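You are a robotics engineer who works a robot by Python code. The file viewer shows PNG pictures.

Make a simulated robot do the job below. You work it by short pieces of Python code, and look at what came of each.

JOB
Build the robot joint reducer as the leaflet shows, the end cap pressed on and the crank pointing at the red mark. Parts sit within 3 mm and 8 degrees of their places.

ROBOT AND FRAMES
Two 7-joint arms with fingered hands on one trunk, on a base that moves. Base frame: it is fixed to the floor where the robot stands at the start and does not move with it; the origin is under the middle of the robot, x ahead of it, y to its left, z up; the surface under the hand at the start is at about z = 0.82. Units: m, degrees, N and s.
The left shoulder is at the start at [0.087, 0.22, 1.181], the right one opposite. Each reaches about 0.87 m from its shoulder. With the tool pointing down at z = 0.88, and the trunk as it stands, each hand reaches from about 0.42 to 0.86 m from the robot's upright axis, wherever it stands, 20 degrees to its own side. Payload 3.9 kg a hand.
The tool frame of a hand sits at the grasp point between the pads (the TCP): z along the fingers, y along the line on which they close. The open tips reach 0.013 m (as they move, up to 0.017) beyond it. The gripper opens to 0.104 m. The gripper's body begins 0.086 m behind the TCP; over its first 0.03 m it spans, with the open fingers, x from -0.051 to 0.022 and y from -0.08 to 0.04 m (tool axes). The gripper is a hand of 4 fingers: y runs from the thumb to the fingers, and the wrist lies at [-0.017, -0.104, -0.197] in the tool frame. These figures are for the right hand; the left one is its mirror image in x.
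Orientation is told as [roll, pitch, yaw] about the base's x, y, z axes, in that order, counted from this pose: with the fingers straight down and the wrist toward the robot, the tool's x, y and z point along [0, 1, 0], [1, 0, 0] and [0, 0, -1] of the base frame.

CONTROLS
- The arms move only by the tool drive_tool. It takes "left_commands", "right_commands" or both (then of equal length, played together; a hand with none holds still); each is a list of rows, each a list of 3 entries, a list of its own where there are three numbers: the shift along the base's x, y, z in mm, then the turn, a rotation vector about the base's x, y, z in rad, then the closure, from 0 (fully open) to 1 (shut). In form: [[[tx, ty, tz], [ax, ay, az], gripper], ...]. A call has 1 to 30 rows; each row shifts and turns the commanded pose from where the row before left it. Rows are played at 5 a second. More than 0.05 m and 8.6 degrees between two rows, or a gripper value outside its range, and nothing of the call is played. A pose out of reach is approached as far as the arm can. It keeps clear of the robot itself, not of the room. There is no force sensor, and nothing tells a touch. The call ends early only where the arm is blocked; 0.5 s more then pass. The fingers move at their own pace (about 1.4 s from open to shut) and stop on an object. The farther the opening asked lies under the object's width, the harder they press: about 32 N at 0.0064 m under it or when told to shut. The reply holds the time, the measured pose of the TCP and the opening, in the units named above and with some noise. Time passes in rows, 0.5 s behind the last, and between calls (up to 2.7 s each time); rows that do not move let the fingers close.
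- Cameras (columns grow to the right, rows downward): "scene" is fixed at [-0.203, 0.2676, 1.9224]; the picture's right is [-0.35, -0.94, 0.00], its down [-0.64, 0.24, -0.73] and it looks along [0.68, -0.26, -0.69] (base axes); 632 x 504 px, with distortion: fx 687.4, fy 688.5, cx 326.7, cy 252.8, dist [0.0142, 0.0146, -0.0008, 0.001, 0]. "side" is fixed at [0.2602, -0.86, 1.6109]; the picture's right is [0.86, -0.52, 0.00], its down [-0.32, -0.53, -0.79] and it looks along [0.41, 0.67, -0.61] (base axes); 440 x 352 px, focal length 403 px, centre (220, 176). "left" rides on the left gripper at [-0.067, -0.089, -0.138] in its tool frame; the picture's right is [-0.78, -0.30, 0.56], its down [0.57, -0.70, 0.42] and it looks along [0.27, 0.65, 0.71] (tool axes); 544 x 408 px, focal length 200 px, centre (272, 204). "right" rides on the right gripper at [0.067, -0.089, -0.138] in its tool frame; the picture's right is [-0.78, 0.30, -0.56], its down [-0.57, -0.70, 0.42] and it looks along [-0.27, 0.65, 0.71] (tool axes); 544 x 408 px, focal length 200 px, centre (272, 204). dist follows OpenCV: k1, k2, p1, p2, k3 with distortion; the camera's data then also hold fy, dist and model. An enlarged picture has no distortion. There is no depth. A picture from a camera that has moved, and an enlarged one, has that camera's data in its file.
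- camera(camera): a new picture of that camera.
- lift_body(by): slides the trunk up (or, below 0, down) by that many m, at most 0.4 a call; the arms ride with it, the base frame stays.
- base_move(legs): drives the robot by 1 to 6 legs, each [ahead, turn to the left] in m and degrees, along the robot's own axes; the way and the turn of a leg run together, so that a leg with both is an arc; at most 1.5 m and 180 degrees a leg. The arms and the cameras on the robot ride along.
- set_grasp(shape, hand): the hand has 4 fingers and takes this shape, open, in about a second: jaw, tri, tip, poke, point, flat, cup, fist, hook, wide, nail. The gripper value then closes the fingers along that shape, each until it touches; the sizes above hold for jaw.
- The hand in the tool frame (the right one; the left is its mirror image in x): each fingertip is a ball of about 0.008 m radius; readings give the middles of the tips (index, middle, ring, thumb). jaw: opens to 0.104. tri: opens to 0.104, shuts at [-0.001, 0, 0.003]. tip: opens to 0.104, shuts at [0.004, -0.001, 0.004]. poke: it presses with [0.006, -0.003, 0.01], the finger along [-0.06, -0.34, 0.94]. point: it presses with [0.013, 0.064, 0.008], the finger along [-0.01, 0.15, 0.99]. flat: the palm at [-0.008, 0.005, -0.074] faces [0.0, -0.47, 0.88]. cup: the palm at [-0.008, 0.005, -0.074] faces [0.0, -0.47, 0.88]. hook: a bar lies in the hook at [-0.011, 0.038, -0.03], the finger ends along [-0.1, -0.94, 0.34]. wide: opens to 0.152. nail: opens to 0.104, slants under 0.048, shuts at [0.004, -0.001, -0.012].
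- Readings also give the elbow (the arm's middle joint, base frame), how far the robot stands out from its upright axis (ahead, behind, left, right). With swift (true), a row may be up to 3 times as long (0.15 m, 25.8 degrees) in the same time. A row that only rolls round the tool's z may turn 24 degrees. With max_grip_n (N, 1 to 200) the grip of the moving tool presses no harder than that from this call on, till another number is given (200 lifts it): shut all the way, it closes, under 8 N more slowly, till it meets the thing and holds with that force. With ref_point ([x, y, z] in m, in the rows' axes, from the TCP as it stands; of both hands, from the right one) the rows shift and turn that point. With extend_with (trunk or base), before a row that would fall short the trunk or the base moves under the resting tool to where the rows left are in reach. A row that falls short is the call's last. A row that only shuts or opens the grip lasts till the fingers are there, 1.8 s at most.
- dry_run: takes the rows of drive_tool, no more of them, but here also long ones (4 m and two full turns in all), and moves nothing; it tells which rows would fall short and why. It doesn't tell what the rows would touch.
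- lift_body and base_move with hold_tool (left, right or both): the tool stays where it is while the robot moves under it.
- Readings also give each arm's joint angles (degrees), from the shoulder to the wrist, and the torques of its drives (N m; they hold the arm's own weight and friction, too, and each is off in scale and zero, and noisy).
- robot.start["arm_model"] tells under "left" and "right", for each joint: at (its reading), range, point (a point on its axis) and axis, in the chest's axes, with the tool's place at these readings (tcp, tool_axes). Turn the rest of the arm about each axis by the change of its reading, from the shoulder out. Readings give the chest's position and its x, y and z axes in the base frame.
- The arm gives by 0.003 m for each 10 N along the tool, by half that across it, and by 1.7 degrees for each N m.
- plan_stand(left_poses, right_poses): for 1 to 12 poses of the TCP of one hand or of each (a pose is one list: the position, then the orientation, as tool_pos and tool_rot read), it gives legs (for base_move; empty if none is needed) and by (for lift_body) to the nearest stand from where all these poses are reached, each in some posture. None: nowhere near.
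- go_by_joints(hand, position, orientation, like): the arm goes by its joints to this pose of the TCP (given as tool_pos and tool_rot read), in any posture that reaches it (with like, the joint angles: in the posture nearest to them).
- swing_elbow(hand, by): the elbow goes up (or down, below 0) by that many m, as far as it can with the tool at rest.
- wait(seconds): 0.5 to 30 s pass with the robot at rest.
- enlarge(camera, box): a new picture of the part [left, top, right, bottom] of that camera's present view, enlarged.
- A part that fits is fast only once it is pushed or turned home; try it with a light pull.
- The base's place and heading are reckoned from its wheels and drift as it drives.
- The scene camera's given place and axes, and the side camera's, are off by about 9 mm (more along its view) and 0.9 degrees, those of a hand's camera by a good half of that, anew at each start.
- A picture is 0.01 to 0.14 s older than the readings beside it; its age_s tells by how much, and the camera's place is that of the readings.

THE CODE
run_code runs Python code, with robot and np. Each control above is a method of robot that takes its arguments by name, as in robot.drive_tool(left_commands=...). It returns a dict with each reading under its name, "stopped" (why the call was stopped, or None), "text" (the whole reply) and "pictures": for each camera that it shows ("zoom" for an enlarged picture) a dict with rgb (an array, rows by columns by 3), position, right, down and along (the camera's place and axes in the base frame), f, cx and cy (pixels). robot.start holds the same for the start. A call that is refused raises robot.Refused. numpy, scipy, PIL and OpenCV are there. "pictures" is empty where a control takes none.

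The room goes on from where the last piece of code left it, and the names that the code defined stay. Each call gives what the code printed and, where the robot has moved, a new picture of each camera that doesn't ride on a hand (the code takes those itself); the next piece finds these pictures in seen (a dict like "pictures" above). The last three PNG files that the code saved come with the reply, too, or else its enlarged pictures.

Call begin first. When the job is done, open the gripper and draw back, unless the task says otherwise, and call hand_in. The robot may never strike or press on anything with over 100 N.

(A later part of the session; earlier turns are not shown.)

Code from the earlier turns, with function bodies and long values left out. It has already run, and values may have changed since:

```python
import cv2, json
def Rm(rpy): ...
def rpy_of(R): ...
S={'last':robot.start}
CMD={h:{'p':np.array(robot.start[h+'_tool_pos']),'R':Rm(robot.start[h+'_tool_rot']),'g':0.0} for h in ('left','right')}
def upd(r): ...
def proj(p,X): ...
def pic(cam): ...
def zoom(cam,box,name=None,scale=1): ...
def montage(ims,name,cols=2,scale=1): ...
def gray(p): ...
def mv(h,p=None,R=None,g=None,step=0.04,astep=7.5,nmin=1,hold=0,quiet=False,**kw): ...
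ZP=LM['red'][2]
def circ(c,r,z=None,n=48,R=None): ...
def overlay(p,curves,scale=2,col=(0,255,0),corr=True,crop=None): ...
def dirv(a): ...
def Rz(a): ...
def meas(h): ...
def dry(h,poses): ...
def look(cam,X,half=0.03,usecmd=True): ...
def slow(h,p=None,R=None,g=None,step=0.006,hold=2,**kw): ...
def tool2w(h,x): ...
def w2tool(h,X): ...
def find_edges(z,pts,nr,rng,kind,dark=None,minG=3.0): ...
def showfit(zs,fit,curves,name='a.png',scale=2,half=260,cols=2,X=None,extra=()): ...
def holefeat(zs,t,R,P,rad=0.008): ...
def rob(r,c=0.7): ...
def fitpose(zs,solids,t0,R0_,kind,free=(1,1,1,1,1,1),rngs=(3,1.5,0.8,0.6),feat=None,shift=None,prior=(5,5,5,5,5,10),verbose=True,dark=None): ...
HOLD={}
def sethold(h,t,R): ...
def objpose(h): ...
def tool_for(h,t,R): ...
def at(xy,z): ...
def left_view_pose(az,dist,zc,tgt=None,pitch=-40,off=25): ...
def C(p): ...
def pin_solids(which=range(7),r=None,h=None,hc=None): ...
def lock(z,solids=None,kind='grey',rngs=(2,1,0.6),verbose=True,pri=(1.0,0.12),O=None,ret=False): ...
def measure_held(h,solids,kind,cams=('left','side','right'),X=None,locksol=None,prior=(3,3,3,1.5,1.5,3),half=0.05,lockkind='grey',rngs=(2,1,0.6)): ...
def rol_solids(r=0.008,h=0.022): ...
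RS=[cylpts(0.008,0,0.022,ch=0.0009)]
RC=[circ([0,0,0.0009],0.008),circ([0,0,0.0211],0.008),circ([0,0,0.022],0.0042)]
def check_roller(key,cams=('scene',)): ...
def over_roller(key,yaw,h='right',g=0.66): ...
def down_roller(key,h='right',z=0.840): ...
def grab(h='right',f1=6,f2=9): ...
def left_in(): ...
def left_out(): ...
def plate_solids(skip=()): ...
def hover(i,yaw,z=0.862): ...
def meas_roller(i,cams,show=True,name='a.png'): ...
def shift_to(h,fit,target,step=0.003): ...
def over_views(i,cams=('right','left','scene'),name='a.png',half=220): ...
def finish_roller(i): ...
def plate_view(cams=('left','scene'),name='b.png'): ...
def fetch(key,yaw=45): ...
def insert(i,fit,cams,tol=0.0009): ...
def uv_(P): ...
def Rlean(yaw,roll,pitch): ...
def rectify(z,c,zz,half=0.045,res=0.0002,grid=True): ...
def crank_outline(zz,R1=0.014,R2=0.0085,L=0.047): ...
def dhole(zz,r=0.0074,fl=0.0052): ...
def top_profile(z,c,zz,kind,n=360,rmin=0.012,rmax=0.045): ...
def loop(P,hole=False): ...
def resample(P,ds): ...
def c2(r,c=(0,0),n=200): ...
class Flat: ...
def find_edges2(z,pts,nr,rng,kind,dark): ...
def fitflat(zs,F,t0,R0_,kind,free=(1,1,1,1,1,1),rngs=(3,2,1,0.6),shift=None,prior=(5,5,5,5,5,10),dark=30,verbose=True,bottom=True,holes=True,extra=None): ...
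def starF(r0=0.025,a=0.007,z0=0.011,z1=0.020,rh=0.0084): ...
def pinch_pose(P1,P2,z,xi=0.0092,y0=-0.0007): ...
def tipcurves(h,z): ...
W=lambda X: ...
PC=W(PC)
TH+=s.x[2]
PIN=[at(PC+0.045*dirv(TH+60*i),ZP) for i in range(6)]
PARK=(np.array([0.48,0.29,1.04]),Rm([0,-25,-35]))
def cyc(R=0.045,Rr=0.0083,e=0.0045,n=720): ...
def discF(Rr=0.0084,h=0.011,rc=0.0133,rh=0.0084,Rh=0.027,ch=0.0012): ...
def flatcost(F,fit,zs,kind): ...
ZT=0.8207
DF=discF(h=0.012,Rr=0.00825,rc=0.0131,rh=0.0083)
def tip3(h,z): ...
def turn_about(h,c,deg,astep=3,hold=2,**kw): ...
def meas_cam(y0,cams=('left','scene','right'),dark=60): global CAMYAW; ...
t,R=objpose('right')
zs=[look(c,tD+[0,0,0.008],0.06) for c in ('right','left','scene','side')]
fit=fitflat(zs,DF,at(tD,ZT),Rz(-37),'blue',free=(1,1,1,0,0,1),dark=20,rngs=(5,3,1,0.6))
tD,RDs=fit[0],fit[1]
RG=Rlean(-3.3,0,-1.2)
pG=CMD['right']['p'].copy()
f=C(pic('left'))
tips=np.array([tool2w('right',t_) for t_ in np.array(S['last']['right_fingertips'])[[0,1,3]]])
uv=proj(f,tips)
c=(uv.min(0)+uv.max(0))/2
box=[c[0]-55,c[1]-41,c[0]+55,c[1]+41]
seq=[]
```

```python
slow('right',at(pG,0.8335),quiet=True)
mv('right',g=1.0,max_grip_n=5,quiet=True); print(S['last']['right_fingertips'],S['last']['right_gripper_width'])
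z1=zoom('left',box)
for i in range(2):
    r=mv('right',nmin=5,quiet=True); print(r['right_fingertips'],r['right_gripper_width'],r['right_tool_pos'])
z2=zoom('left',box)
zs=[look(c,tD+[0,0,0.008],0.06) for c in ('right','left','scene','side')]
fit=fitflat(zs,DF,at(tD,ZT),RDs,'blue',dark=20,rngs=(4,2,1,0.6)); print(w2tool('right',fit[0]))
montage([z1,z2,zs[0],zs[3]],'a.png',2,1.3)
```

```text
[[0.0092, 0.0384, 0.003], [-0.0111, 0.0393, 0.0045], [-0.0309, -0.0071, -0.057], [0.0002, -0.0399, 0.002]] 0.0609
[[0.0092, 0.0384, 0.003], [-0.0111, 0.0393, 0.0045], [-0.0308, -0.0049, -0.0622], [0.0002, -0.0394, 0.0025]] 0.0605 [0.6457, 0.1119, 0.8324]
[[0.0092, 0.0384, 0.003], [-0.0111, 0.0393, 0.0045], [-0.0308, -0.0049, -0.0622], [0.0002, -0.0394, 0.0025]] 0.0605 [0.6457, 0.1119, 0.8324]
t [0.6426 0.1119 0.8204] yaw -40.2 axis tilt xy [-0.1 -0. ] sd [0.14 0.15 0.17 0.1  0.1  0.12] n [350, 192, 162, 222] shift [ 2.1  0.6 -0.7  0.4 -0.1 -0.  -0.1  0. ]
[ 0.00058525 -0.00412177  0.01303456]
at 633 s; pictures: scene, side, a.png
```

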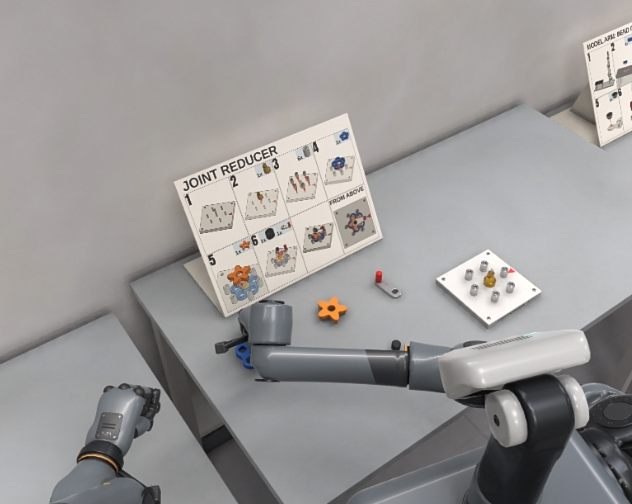

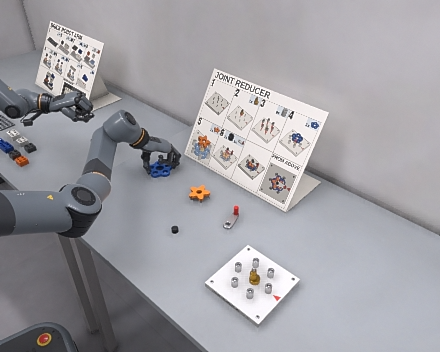

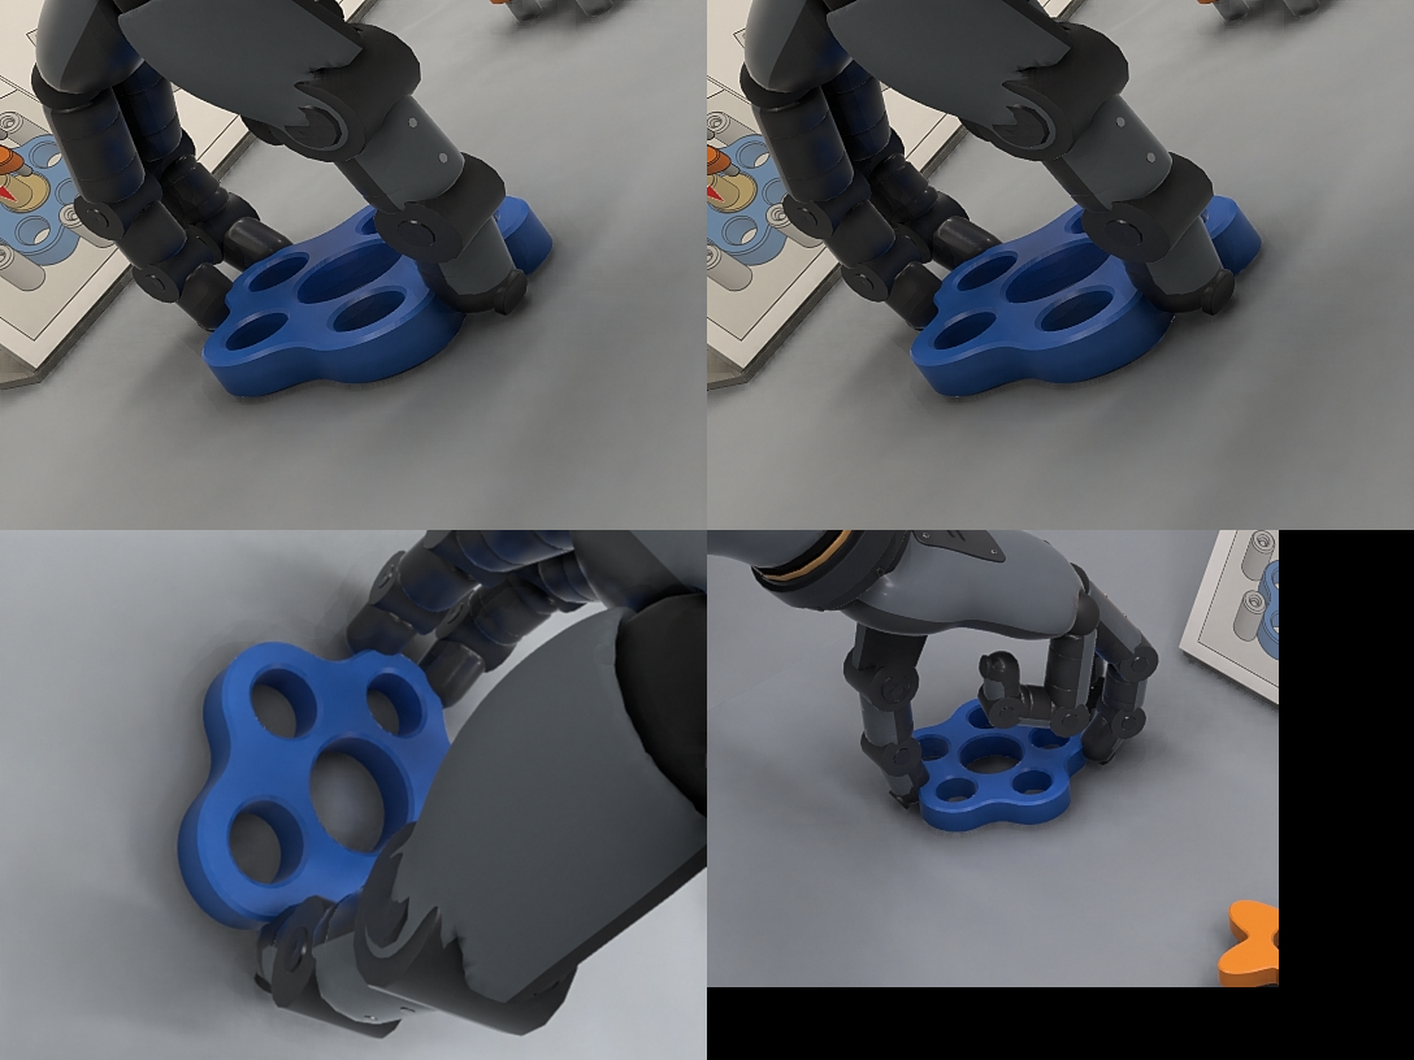

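```python
sethold('right',fit[0],fit[1]); HOLD['right'][0][2]+=0.0005
slow('right',CMD['right']['p']+[0,0,0.008],step=0.002)
for k in range(3):
    t,R=objpose('right')
    zs=[look(c,t+[0,0,0.008],0.06) for c in ('right','left','scene','side')]
    fit=fitflat(zs,DF,t,R,'blue',dark=20,rngs=(3,1.5,0.6)); print(w2tool('right',fit[0]).round(4),S['last']['right_gripper_width'])
    if k<2: upd(robot.wait(seconds=4))
showfit(zs,fit,DF.curves()[:3],scale=1.2,half=240,cols=4)
```

```text
in tool [ 0.0006 -0.0041  0.013 ]
right pos [0.6467, 0.113, 0.8407] rot [-0.3, -1.1, -3.2] w 0.0604 stop None t 634.7 err mm [ 0.3  1.9 -0.8]
t [0.6432 0.113  0.8273] yaw -40.0 axis tilt xy [-0.5 -1.7] sd [0.14 0.15 0.17 0.1  0.1  0.12] n [298, 198, 121, 231] shift [ 3.3  1.  -1.  -0.3 -0.1 -0.  -0.1  0.1]
[ 0.0018 -0.0036  0.0141] 0.0604
t [0.643  0.1122 0.8271] yaw -40.1 axis tilt xy [-0.5 -1.6] sd [0.14 0.15 0.17 0.1  0.1  0.12] n [302, 191, 123, 227] shift [ 2.7  0.3 -0.9 -0.2 -0.1 -0.1 -0.1  0.2]
[ 0.0009 -0.0037  0.0143] 0.0604
t [0.643  0.1122 0.8271] yaw -40.1 axis tilt xy [-0.5 -1.6] sd [0.14 0.15 0.17 0.1  0.1  0.12] n [308, 184, 119, 230] shift [ 2.7  0.3 -0.9 -0.2 -0.1 -0.1 -0.1  0.2]
[ 0.0009 -0.0037  0.0143] 0.0604
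at 643 s; pictures: scene, side, a.png
```

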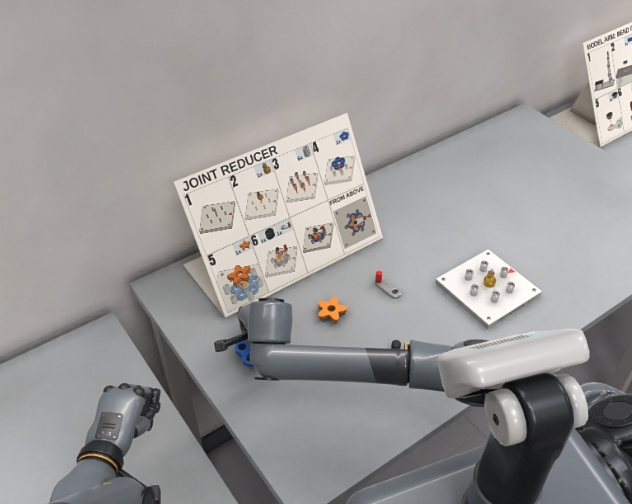

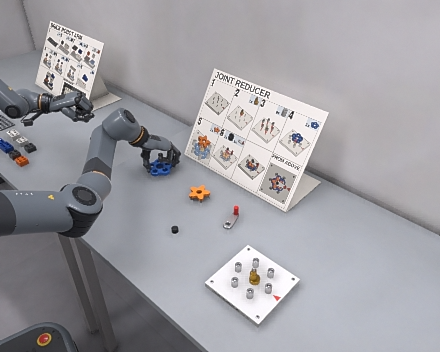

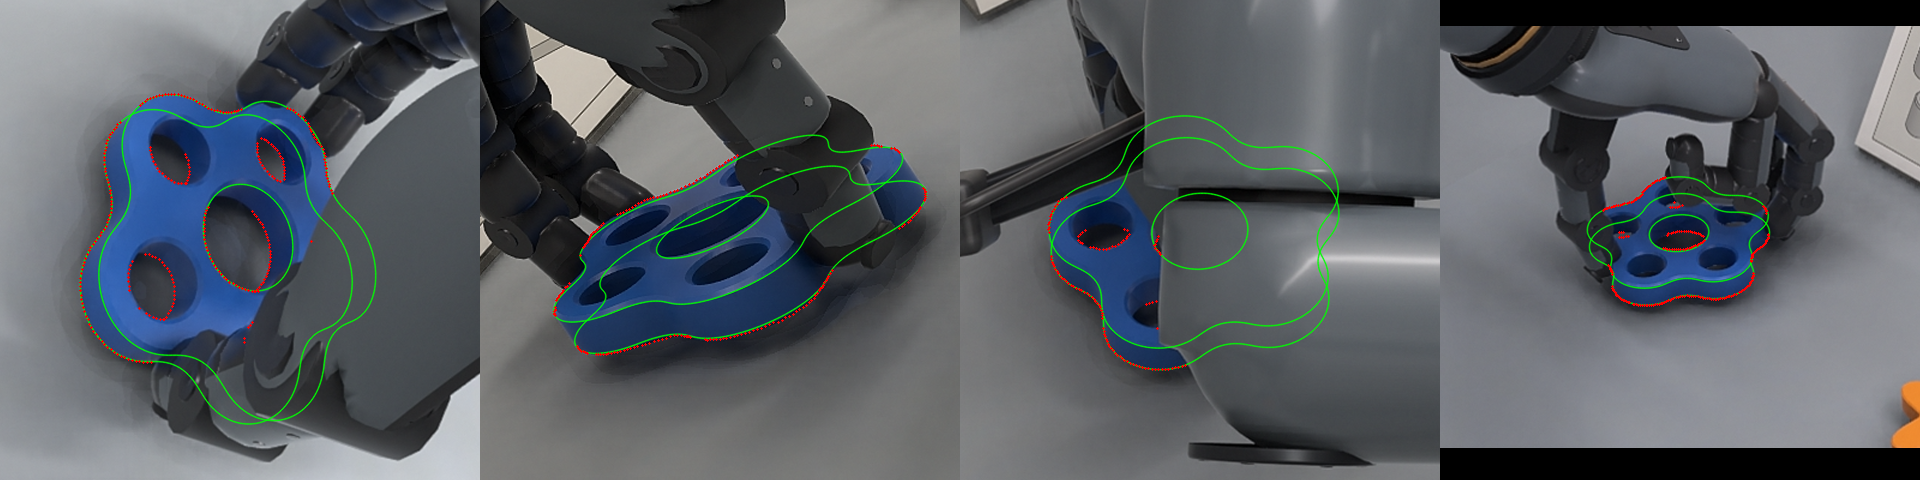

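```python
sethold('right',fit[0],fit[1])
PHI=26.0
DT=at(PC+0.0045*dirv(TH+PHI),ZP); DR=Rz(TH-PHI/5)
slow('right',at(CMD['right']['p'],0.925),step=0.008,hold=0)
p,R=tool_for('right',at(DT,0.905),DR); print(p,rpy_of(R))
dry('right',[(p,R),(p-[0,0,0.07],R)])
mv('right',p,R,step=0.013,astep=3,hold=2)
print(S['last']['right_gripper_width'])
mv('left',*PARK,step=0.04,quiet=True); left_in()
def meas_disc(cams=('left','side','right'),show=True,F=None,kind='blue',zc=None,**kw):
    F=F or DF; t,R=objpose('right'); zs=[]
    for c in cams:
        z=look(c,at(PC,(t[2]+0.006+0.85)/2 if zc is None else zc),0.068 if c!='right' else 0.07); zs.append(lock(z,plate_solids(),verbose=False,rngs=(3,1.5,0.6) if c=='right' else (2,1,0.6)))
        if c=='right': zs[-1]['sg']=0.4
    fit=fitflat(zs,F,t,R,kind,dark=20,rngs=(3,1.5,0.6),**kw); print('vs expected',((fit[0]-t)*1000).round(1))
    if show: showfit(zs,fit,F.curves()[:3],scale=1.4,half=290,cols=len(cams),extra=[(c+PIN[i],(255,255,0)) for i in range(6) for c in RC[1:2]])
    return zs,fit
slow('right',*tool_for('right',at(DT,0.888),DR))
zs,fit=meas_disc(); print('vs target',((fit[0]-DT)*1000).round(1),TH-PHI/5)
```

```text
in tool [ 0.0009 -0.0037  0.0143]
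right pos [0.6464, 0.1116, 0.9236] rot [-0.3, -1.1, -3.3] w 0.0604 stop None t 645.4 err mm [ 0.   0.5 -1.4]
[ 0.64459339 -0.41316572  0.91936254] [ -1.66069023  -0.83117045 -42.55768124]
3 every row is in reach
right fingertips at the last pose, as now bent (base frame): [[0.68, -0.431, 0.844], [0.667, -0.447, 0.844], [0.622, -0.429, 0.91], [0.616, -0.386, 0.844]]
right pos [0.6457, -0.4134, 0.9199] rot [-1.5, -1.1, -42.5] w 0.0604 stop None t 654.6 err mm [ 1.1 -0.2  0.5]
0.0604
right pos [0.6463, -0.4127, 0.9022] rot [-1.6, -1.0, -42.4] w 0.0604 stop None t 662.4 err mm [ 1.7  0.5 -0.2]
t [ 0.6441 -0.4112  0.8898] yaw -79.4 axis tilt xy [-0.5  0.1] sd [0.1  0.1  0.1  0.09 0.09 0.11] n [180, 332, 340] shift [ 0.  -0.  -0.   0.   0.2 -0.3]
vs expected [ 1.8 -0.8  1.8]
vs target [ 1.8 -0.8 53.4] -79.38350612040911
at 662 s; pictures: scene, side, a.png
```

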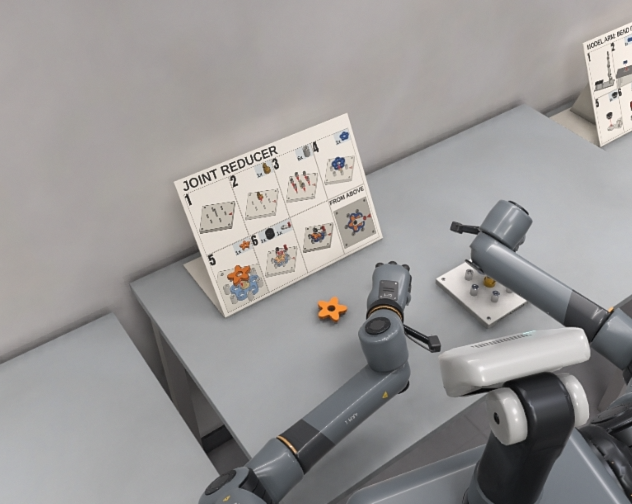

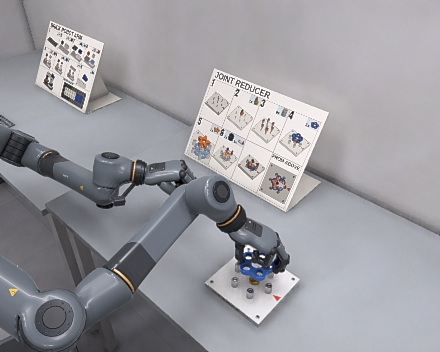

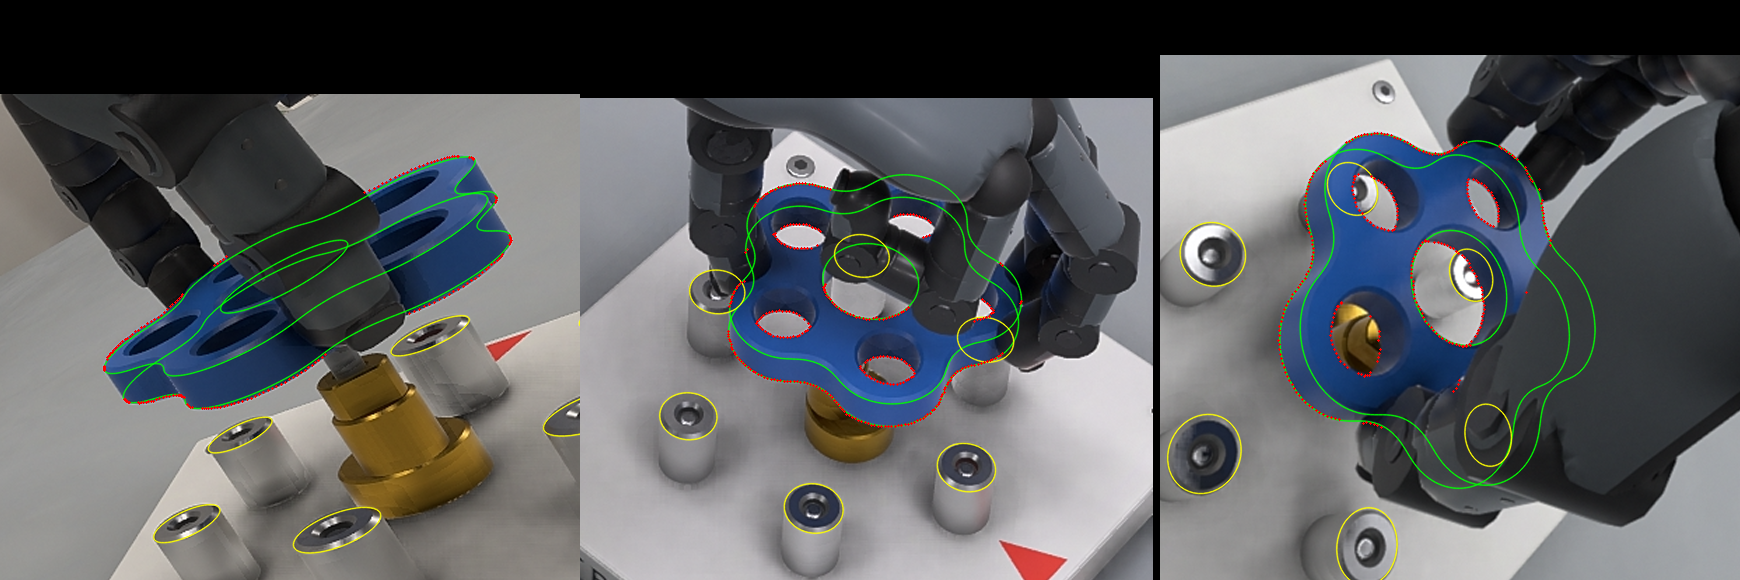

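```python
for zz in (0.039,0.030):
    sethold('right',fit[0],fit[1]); slow('right',*tool_for('right',at(DT,ZP+zz),DR),step=0.003,quiet=True)
    zs,fit=meas_disc(); print('vs target',((fit[0]-DT)*1000).round(1))
```

```text
in tool [ 0.0015 -0.0019  0.0125]
t [ 0.6424 -0.4105  0.875 ] yaw -79.5 axis tilt xy [-0.1 -0.1] sd [0.09 0.1  0.1  0.09 0.1  0.11] n [180, 330, 331] shift [ 0.  -0.  -0.   0.   0.3 -0.1]
vs expected [ 0.1 -0.  -0.5]
vs target [ 0.1 -0.  38.5]
in tool [ 0.0015 -0.0017  0.0129]
t [ 0.6421 -0.411   0.8672] yaw -79.4 axis tilt xy [ 0.  -0.1] sd [0.09 0.1  0.1  0.1  0.1  0.1 ] n [181, 342, 344] shift [ 0.  -0.  -0.   0.   0.2 -0.1]
vs expected [-0.2 -0.5  0.8]
vs target [-0.2 -0.5 30.8]
at 665 s; pictures: scene, side, a.png
```

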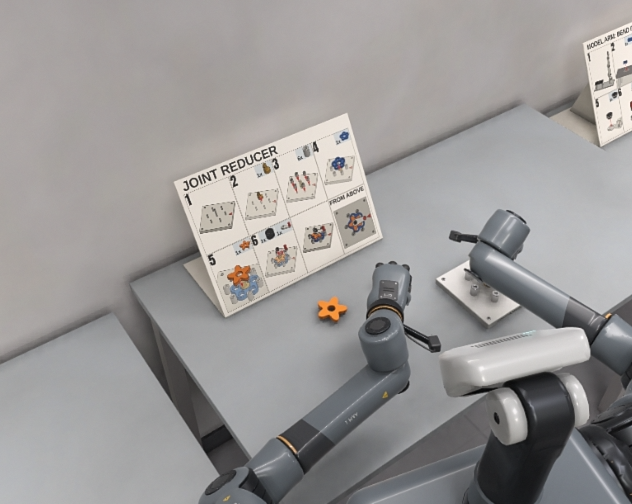

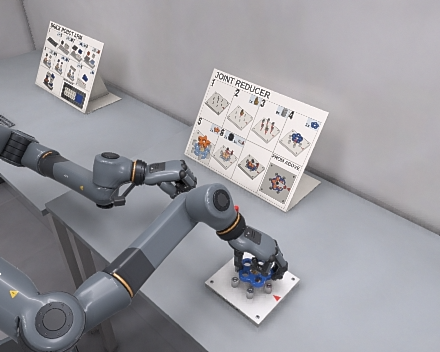

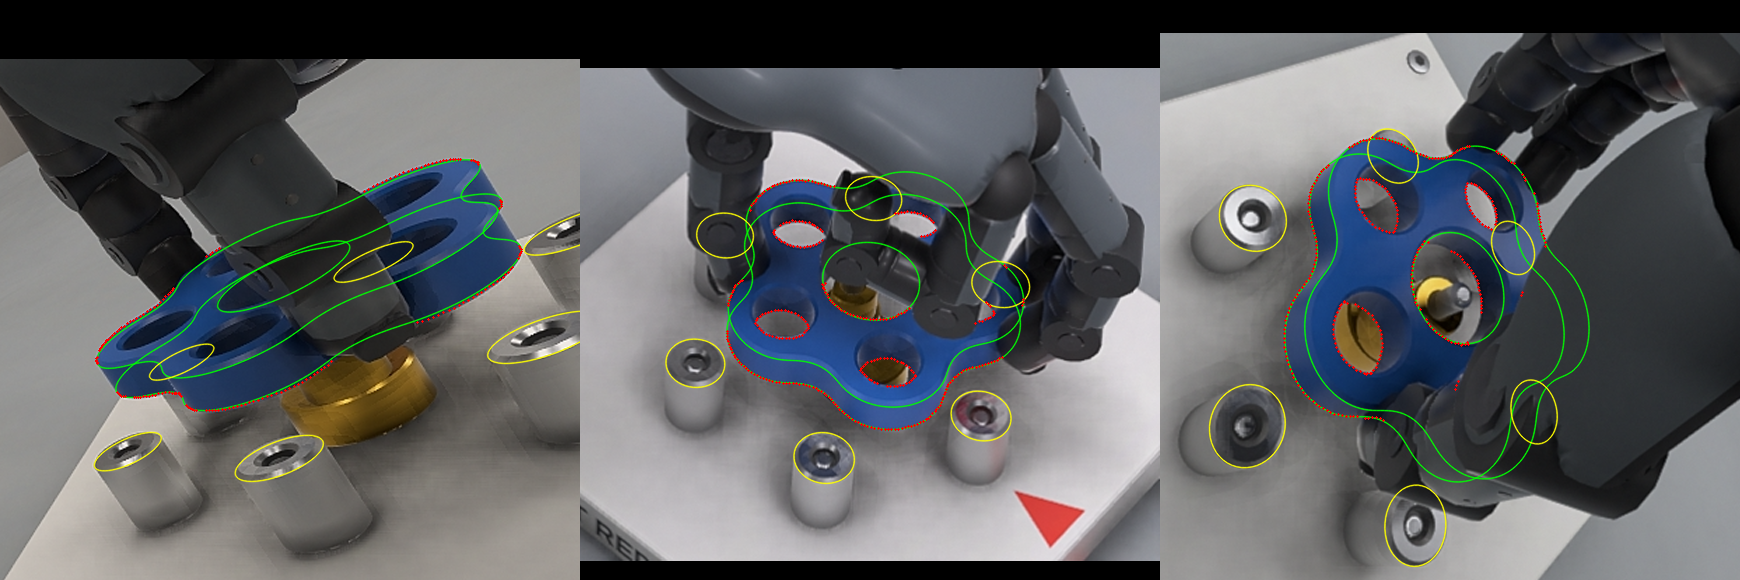

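```python
def descend(fit,T,levels,measf,gain=0.7,zlag=0.0016,tiltmax=1.5):
    for zz in levels:
        t,R=objpose('right'); e=fit[0]-t
        HOLD['right']=(w2tool('right',t+gain*e),HOLD['right'][1]); t,R=objpose('right')
        slow('right',CMD['right']['p']+(at(T,ZP+zz)-t),step=0.001,quiet=True)
        zs,fit=measf(); tl=np.degrees(np.hypot(*fit[1][:2,2])); print('  level',zz,'vs target',((fit[0]-at(T,ZP))*1000).round(1),'w',S['last']['right_gripper_width'])
        if fit[0][2]-(ZP+zz)>zlag or tl>tiltmax: print('  LAG/TILT'); return fit,False
    return fit,True
fit,ok=descend(fit,DT,(0.024,0.019,0.014),meas_disc)
```

```text
t [ 0.6423 -0.4111  0.8607] yaw -79.5 axis tilt xy [ 0.  -0.1] sd [0.09 0.1  0.1  0.1  0.1  0.1 ] n [184, 345, 335] shift [ 0.  -0.  -0.   0.   0.2 -0.2]
vs expected [ 0.  -0.7  0.3]
  level 0.024 vs target [ 0.  -0.7 24.3] w 0.0604
t [ 0.6427 -0.4104  0.8554] yaw -79.5 axis tilt xy [ 0.1 -0.1] sd [0.09 0.1  0.1  0.1  0.11 0.11] n [175, 326, 324] shift [ 0.  -0.  -0.   0.   0.3 -0.1]
vs expected [0.4 0.  0. ]
  level 0.019 vs target [ 0.4  0.  19. ] w 0.0604
t [ 0.6419 -0.4108  0.8509] yaw -79.6 axis tilt xy [0.1 0.1] sd [0.1  0.1  0.11 0.1  0.12 0.11] n [140, 313, 306] shift [-0.  -0.  -0.   0.   0.1 -0. ]
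vs expected [-0.4 -0.4  0.5]
  level 0.014 vs target [-0.4 -0.4 14.5] w 0.0604
at 670 s; pictures: scene, side, a.png
```

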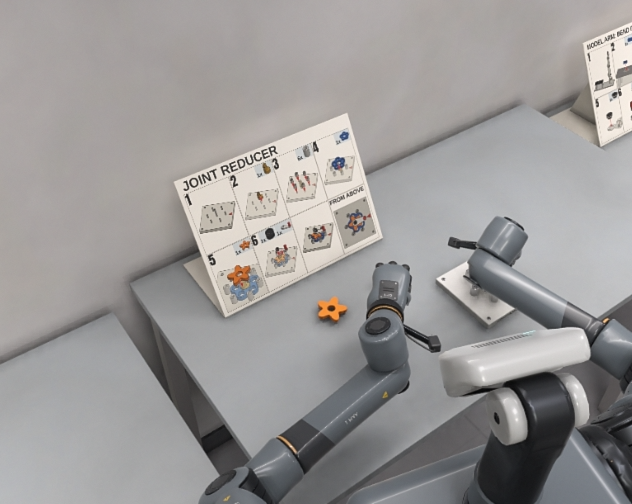

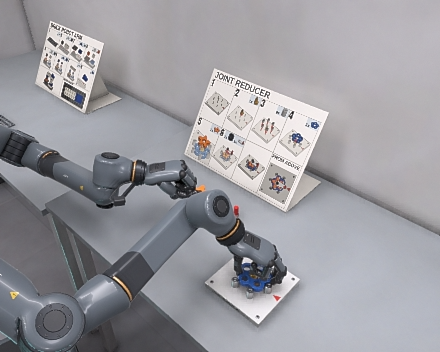

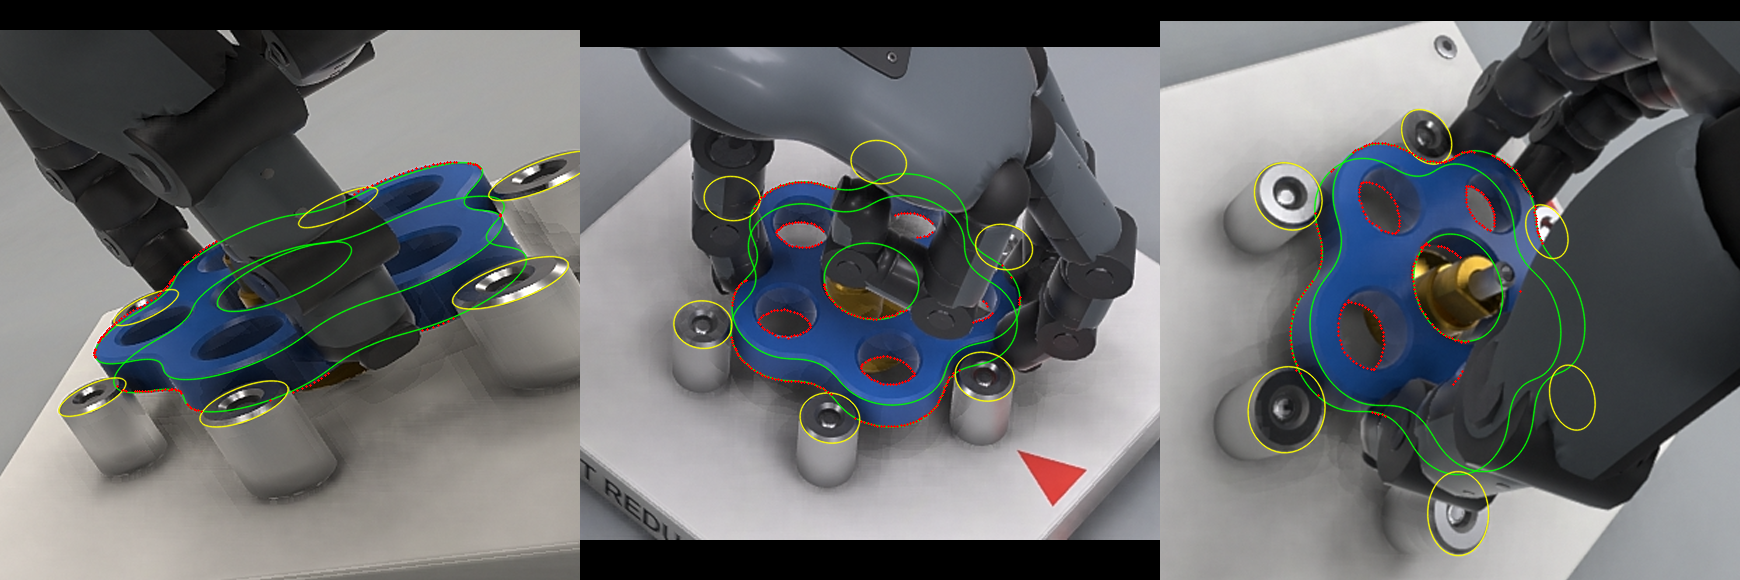

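```python
fit,ok=descend(fit,DT,(0.009,0.005,0.0015),meas_disc,gain=0.5)
```

```text
t [ 0.6421 -0.4108  0.8455] yaw -79.7 axis tilt xy [ 0.2 -0.2] sd [0.11 0.1  0.11 0.11 0.12 0.12] n [120, 306, 281] shift [-0.  -0.  -0.   0.   0.2  0.1]
vs expected [-0.2 -0.3  0.1]
  level 0.009 vs target [-0.2 -0.3  9.1] w 0.0606
t [ 0.6424 -0.4108  0.8416] yaw -79.7 axis tilt xy [ 0.4 -0. ] sd [0.1  0.1  0.11 0.11 0.12 0.12] n [114, 299, 259] shift [-0.  -0.  -0.   0.   0.3  0.1]
vs expected [ 0.1 -0.4  0.2]
  level 0.005 vs target [ 0.1 -0.4  5.2] w 0.0606
t [ 0.6422 -0.4106  0.8382] yaw -79.8 axis tilt xy [0.5 0.1] sd [0.11 0.11 0.11 0.11 0.12 0.12] n [106, 295, 256] shift [-0.  -0.  -0.   0.   0.2  0.3]
vs expected [-0.1 -0.1  0.3]
  level 0.0015 vs target [-0.1 -0.1  1.8] w 0.0606
at 675 s; pictures: scene, side, a.png
```

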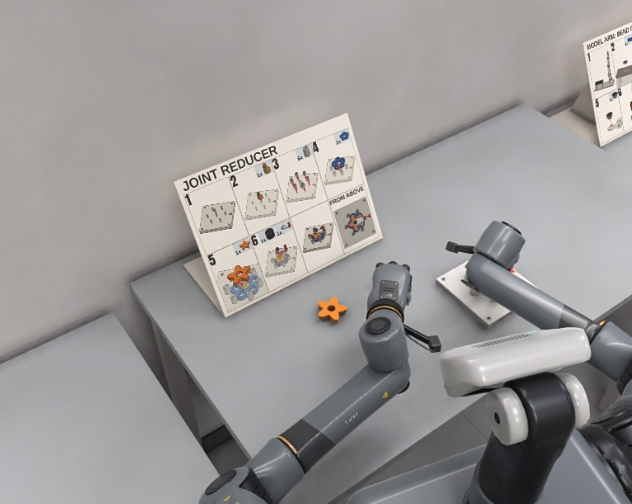

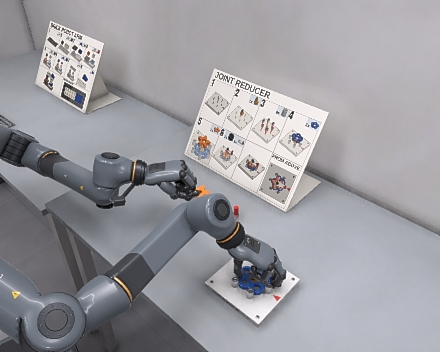

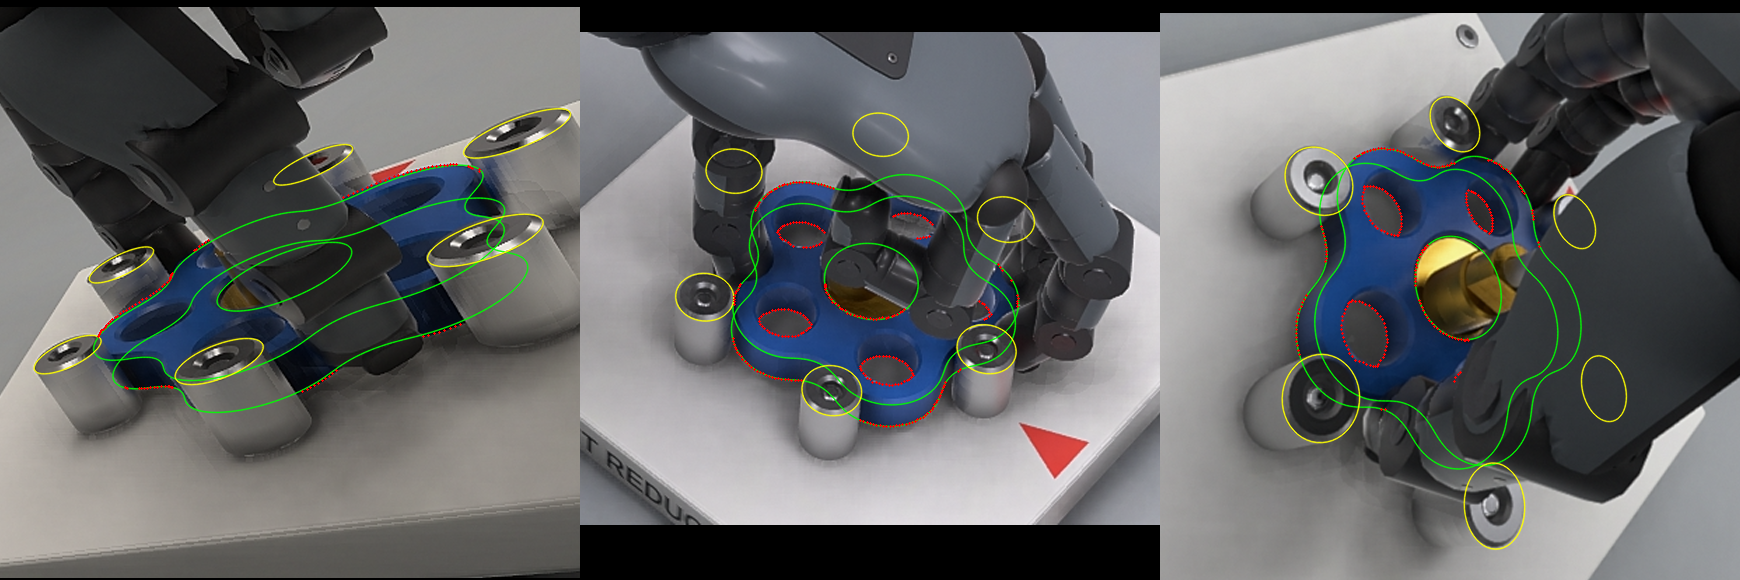

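```python
slow('right',CMD['right']['p']+[0,0,-0.0012],quiet=True)
mv('right',g=0.24,quiet=True); r=mv('right',nmin=2,quiet=True); print(r['right_fingertips'])
slow('right',CMD['right']['p']+[0,0,0.03],step=0.004,hold=0,quiet=True); slow('right',at(CMD['right']['p'],0.94),step=0.015,hold=0,quiet=True)
mv('right',[0.62,-0.50,0.97],Rm([0,0,35]),step=0.025,astep=6,hold=2)
def upper_solids():
    O=at(PC,ZP); return [RS[0]+(PIN[i]-O) for i in range(6)]+pin_solids([6])
zs=[lock(look(c,at(PC,0.85),0.06),upper_solids(),verbose=False) for c in ('left','scene','right')]
fit=fitflat(zs,DF,DT,DR,'blue',dark=20,rngs=(2,1,0.6)); d=fit[0]-at(PC,ZP); print((d*1000).round(2),'phi',np.degrees(np.arctan2(d[1],d[0]))-TH)
DNOW=fit[:2]
showfit(zs,fit,DF.curves()[:2],scale=1.3,half=290,cols=3)
```

```text
[[0.0112, 0.047, 0.0042], [-0.011, 0.0474, 0.0041], [-0.0287, -0.0076, -0.0542], [-0.0007, -0.0482, 0.0036]]
right pos [0.6203, -0.4998, 0.9706] rot [0.0, -0.1, 35.2] w 0.0774 stop None t 684.1 err mm [0.3 0.2 0.6]
t [ 0.6426 -0.4108  0.8365] yaw -79.8 axis tilt xy [ 0.3 -0. ] sd [0.09 0.08 0.1  0.1  0.09 0.09] n [150, 337, 507] shift [-0.  -0.1  0.  -0.  -0.1 -0. ]
[ 3.31 -3.7   0.05] phi 26.01874828700504
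at 684 s; pictures: scene, side, a.png
```

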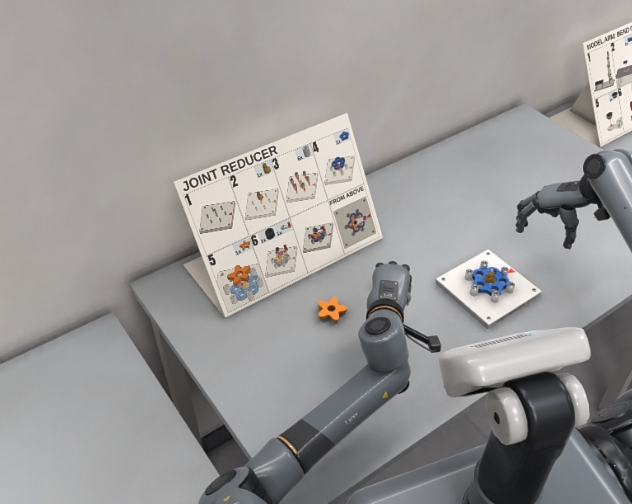

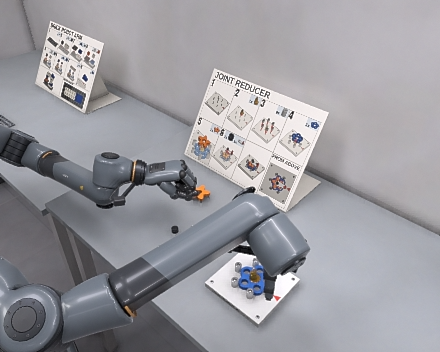

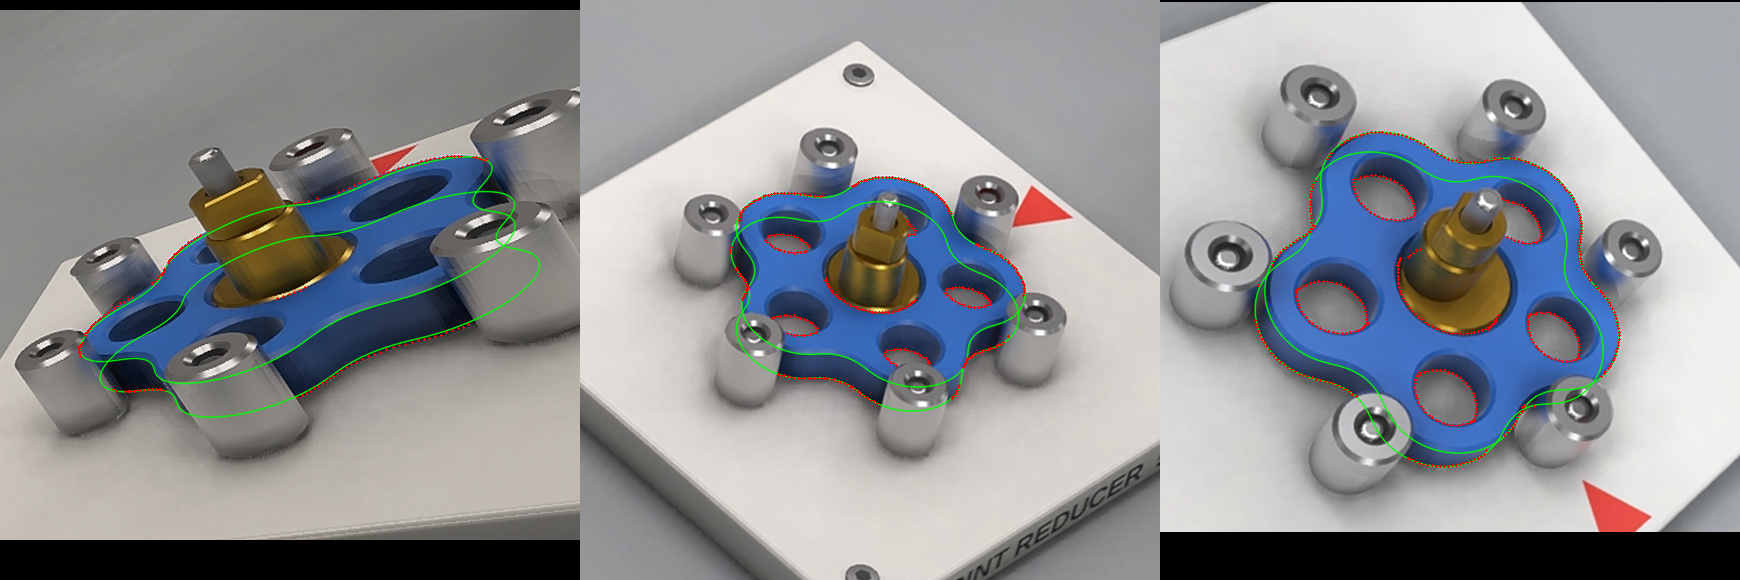

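```python
mv('left',CMD['left']['p']+[-0.03,0.05,0.04],quiet=True); mv('left',[0.56,0.17,0.96],Rm([0,-40,-35]),step=0.035,quiet=True)
upd(robot.set_grasp(shape='tip',hand='right')); CMD['right']['g']=0
mv('right',[0.64,-0.25,0.97],Rm([0,0,40]),g=0.47,step=0.035); mv('right',[0.69,-0.085,0.93],Rm([0,0,44]),step=0.025,hold=3)
t0=np.array([0.691,-0.062,ZT-0.001])
zs=[look(c,t0+[0,0,0.012],0.045) for c in ('right','left','scene','side')]
SF=starF(r0=0.0252)
fit=fitflat(zs,SF,t0,Rz(36.3),'orange',free=(1,1,1,0,0,1),rngs=(5,3,1,0.6),dark=20)
PINS=[c for k in range(5) for c in (circ(0.027*dirv(72*k),0.003,0.0012,n=20),)]
showfit(zs,fit,SF.curves()+PINS,scale=2,half=300)
```

```text
right pos [0.6408, -0.2494, 0.9705] rot [0.0, 0.0, 39.9] w 0.0546 stop None t 690.3 err mm [0.8 0.6 0.5]
right pos [0.6911, -0.0858, 0.931] rot [0.1, 0.3, 44.0] w 0.0546 stop None t 692.5 err mm [ 1.1 -0.8  1. ]
t [ 0.6881 -0.0643  0.8196] yaw 36.2 axis tilt xy [0. 0.] sd [0.15 0.13 0.18 5.   5.   0.09] n [285, 195, 264, 250] shift [ 0.   0.8 -0.4  0.7 -0.2 -0.1  0.   0.2]
at 693 s; pictures: scene, side, a.png
```

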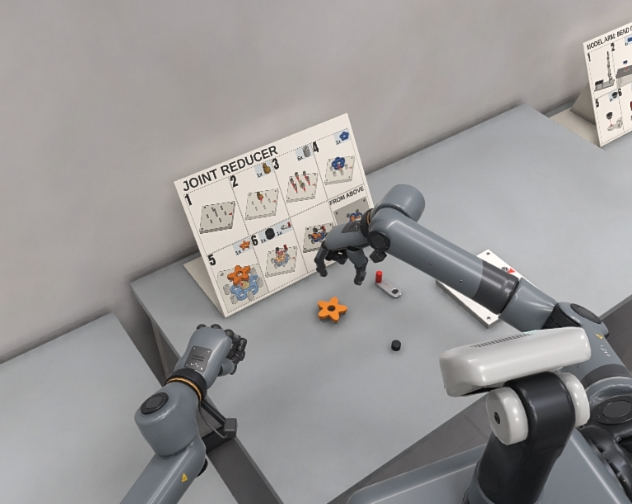

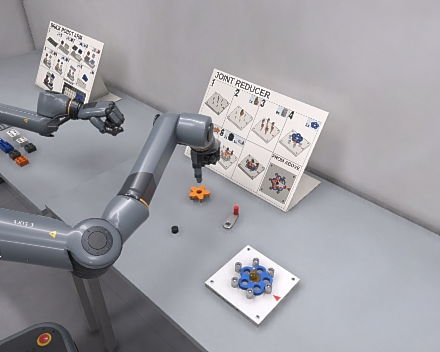

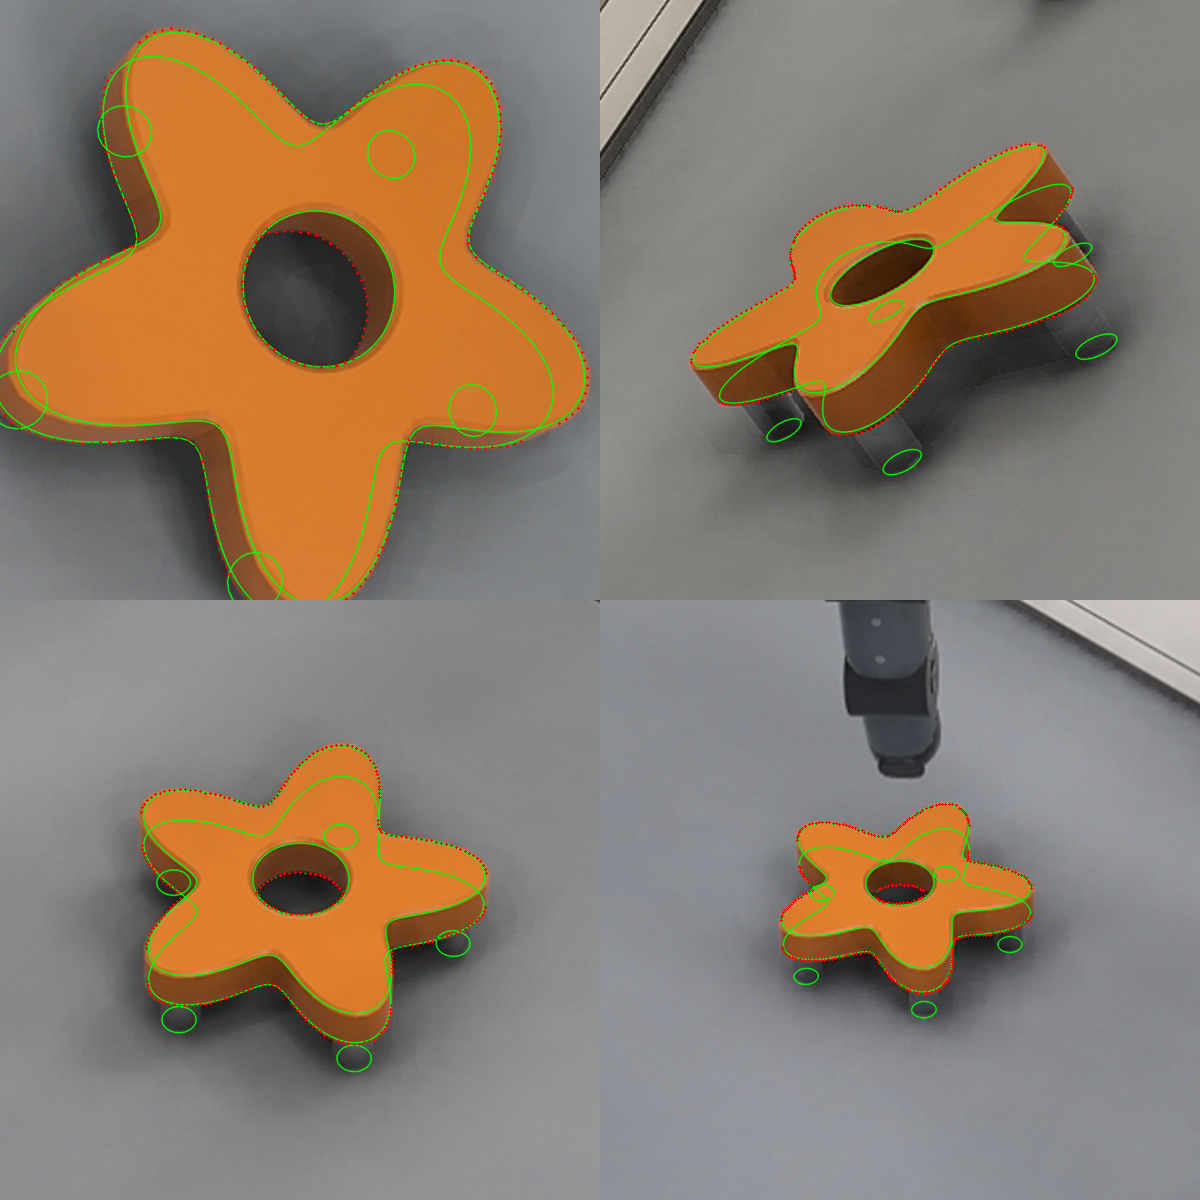

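```python
ts,Rs=fit[0],fit[1]; sy=36.2
pS,RS_,yw=pinch_pose(ts+0.0255*dirv(sy+36),ts+0.0255*dirv(sy+180),0.8398,xi=0.0095,y0=-0.0035); print(pS,yw)
slow('right',at(pS,0.875),RS_,step=0.01,hold=0,quiet=True); ddr=[]
for zz in (0.86,0.85,0.8398):
    slow('right',at(pS,zz),step=0.004,quiet=True); ddr.append(meas('right')[0]-CMD['right']['p'])
print((np.array(ddr)*1000).round(1))
zs=[look(c,ts+[0,0,0.015],0.055) for c in ('right','left','scene')]
fit=fitflat(zs[:1],SF,ts,Rs,'orange',free=(1,1,0,0,0,1),shift={'right':0.01},verbose=False);print(((fit[0]-ts)*1000).round(1))
montage([overlay(z,tipcurves('right',z),1) for z in zs],'b.png',3)
if np.linalg.norm(fit[0]-ts)<0.003:
    slow('right',CMD['right']['p']+at(fit[0]-ts,0)*0.5,quiet=True)
    grab('right',5,7); sethold('right',ts,Rs)
    slow('right',CMD['right']['p']+[0,0,0.015],step=0.003)
    t,R=objpose('right'); zs=[look(c,t+[0,0,0.015],0.05) for c in ('right','left','scene','side')]
    fit=fitflat(zs,SF,t,R,'orange',rngs=(4,2,1,0.6),dark=20); print(w2tool('right',fit[0]),S['last']['right_gripper_width'])
    showfit(zs,fit,SF.curves(),scale=1.5,half=230,cols=4)
```

```text
[ 0.68747898 -0.06077777  0.8398    ] 42.90499756514084
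[[ 1.2 -1.8  0.5]
 [-0.3 -0.5  0.3]
 [ 0.4 -0.7  0. ]]
[0.7 0.4 0. ]
grip [[0.0091, 0.0219, 0.0045], [-0.0111, -0.0039, -0.0529], [-0.0301, -0.0067, -0.0606], [0.0002, -0.0269, 0.0035]] 0.0318
in tool [-0.0029 -0.0024  0.0202]
right pos [0.6887, -0.0617, 0.8554] rot [0.2, 0.3, 42.9] w 0.0319 stop None t 703.4 err mm [ 0.9 -1.1  0.6]
t [ 0.6905 -0.0648  0.8348] yaw 35.9 axis tilt xy [ 1.3 -0.9] sd [0.17 0.15 0.19 0.18 0.13 0.13] n [174, 137, 192, 171] shift [-0.3  0.  -0.3  0.4 -0.1 -0.   0.   0.1]
[-0.00490063 -0.00089627  0.0200064 ] 0.0319
at 703 s; pictures: scene, side, b.png, a.png
```

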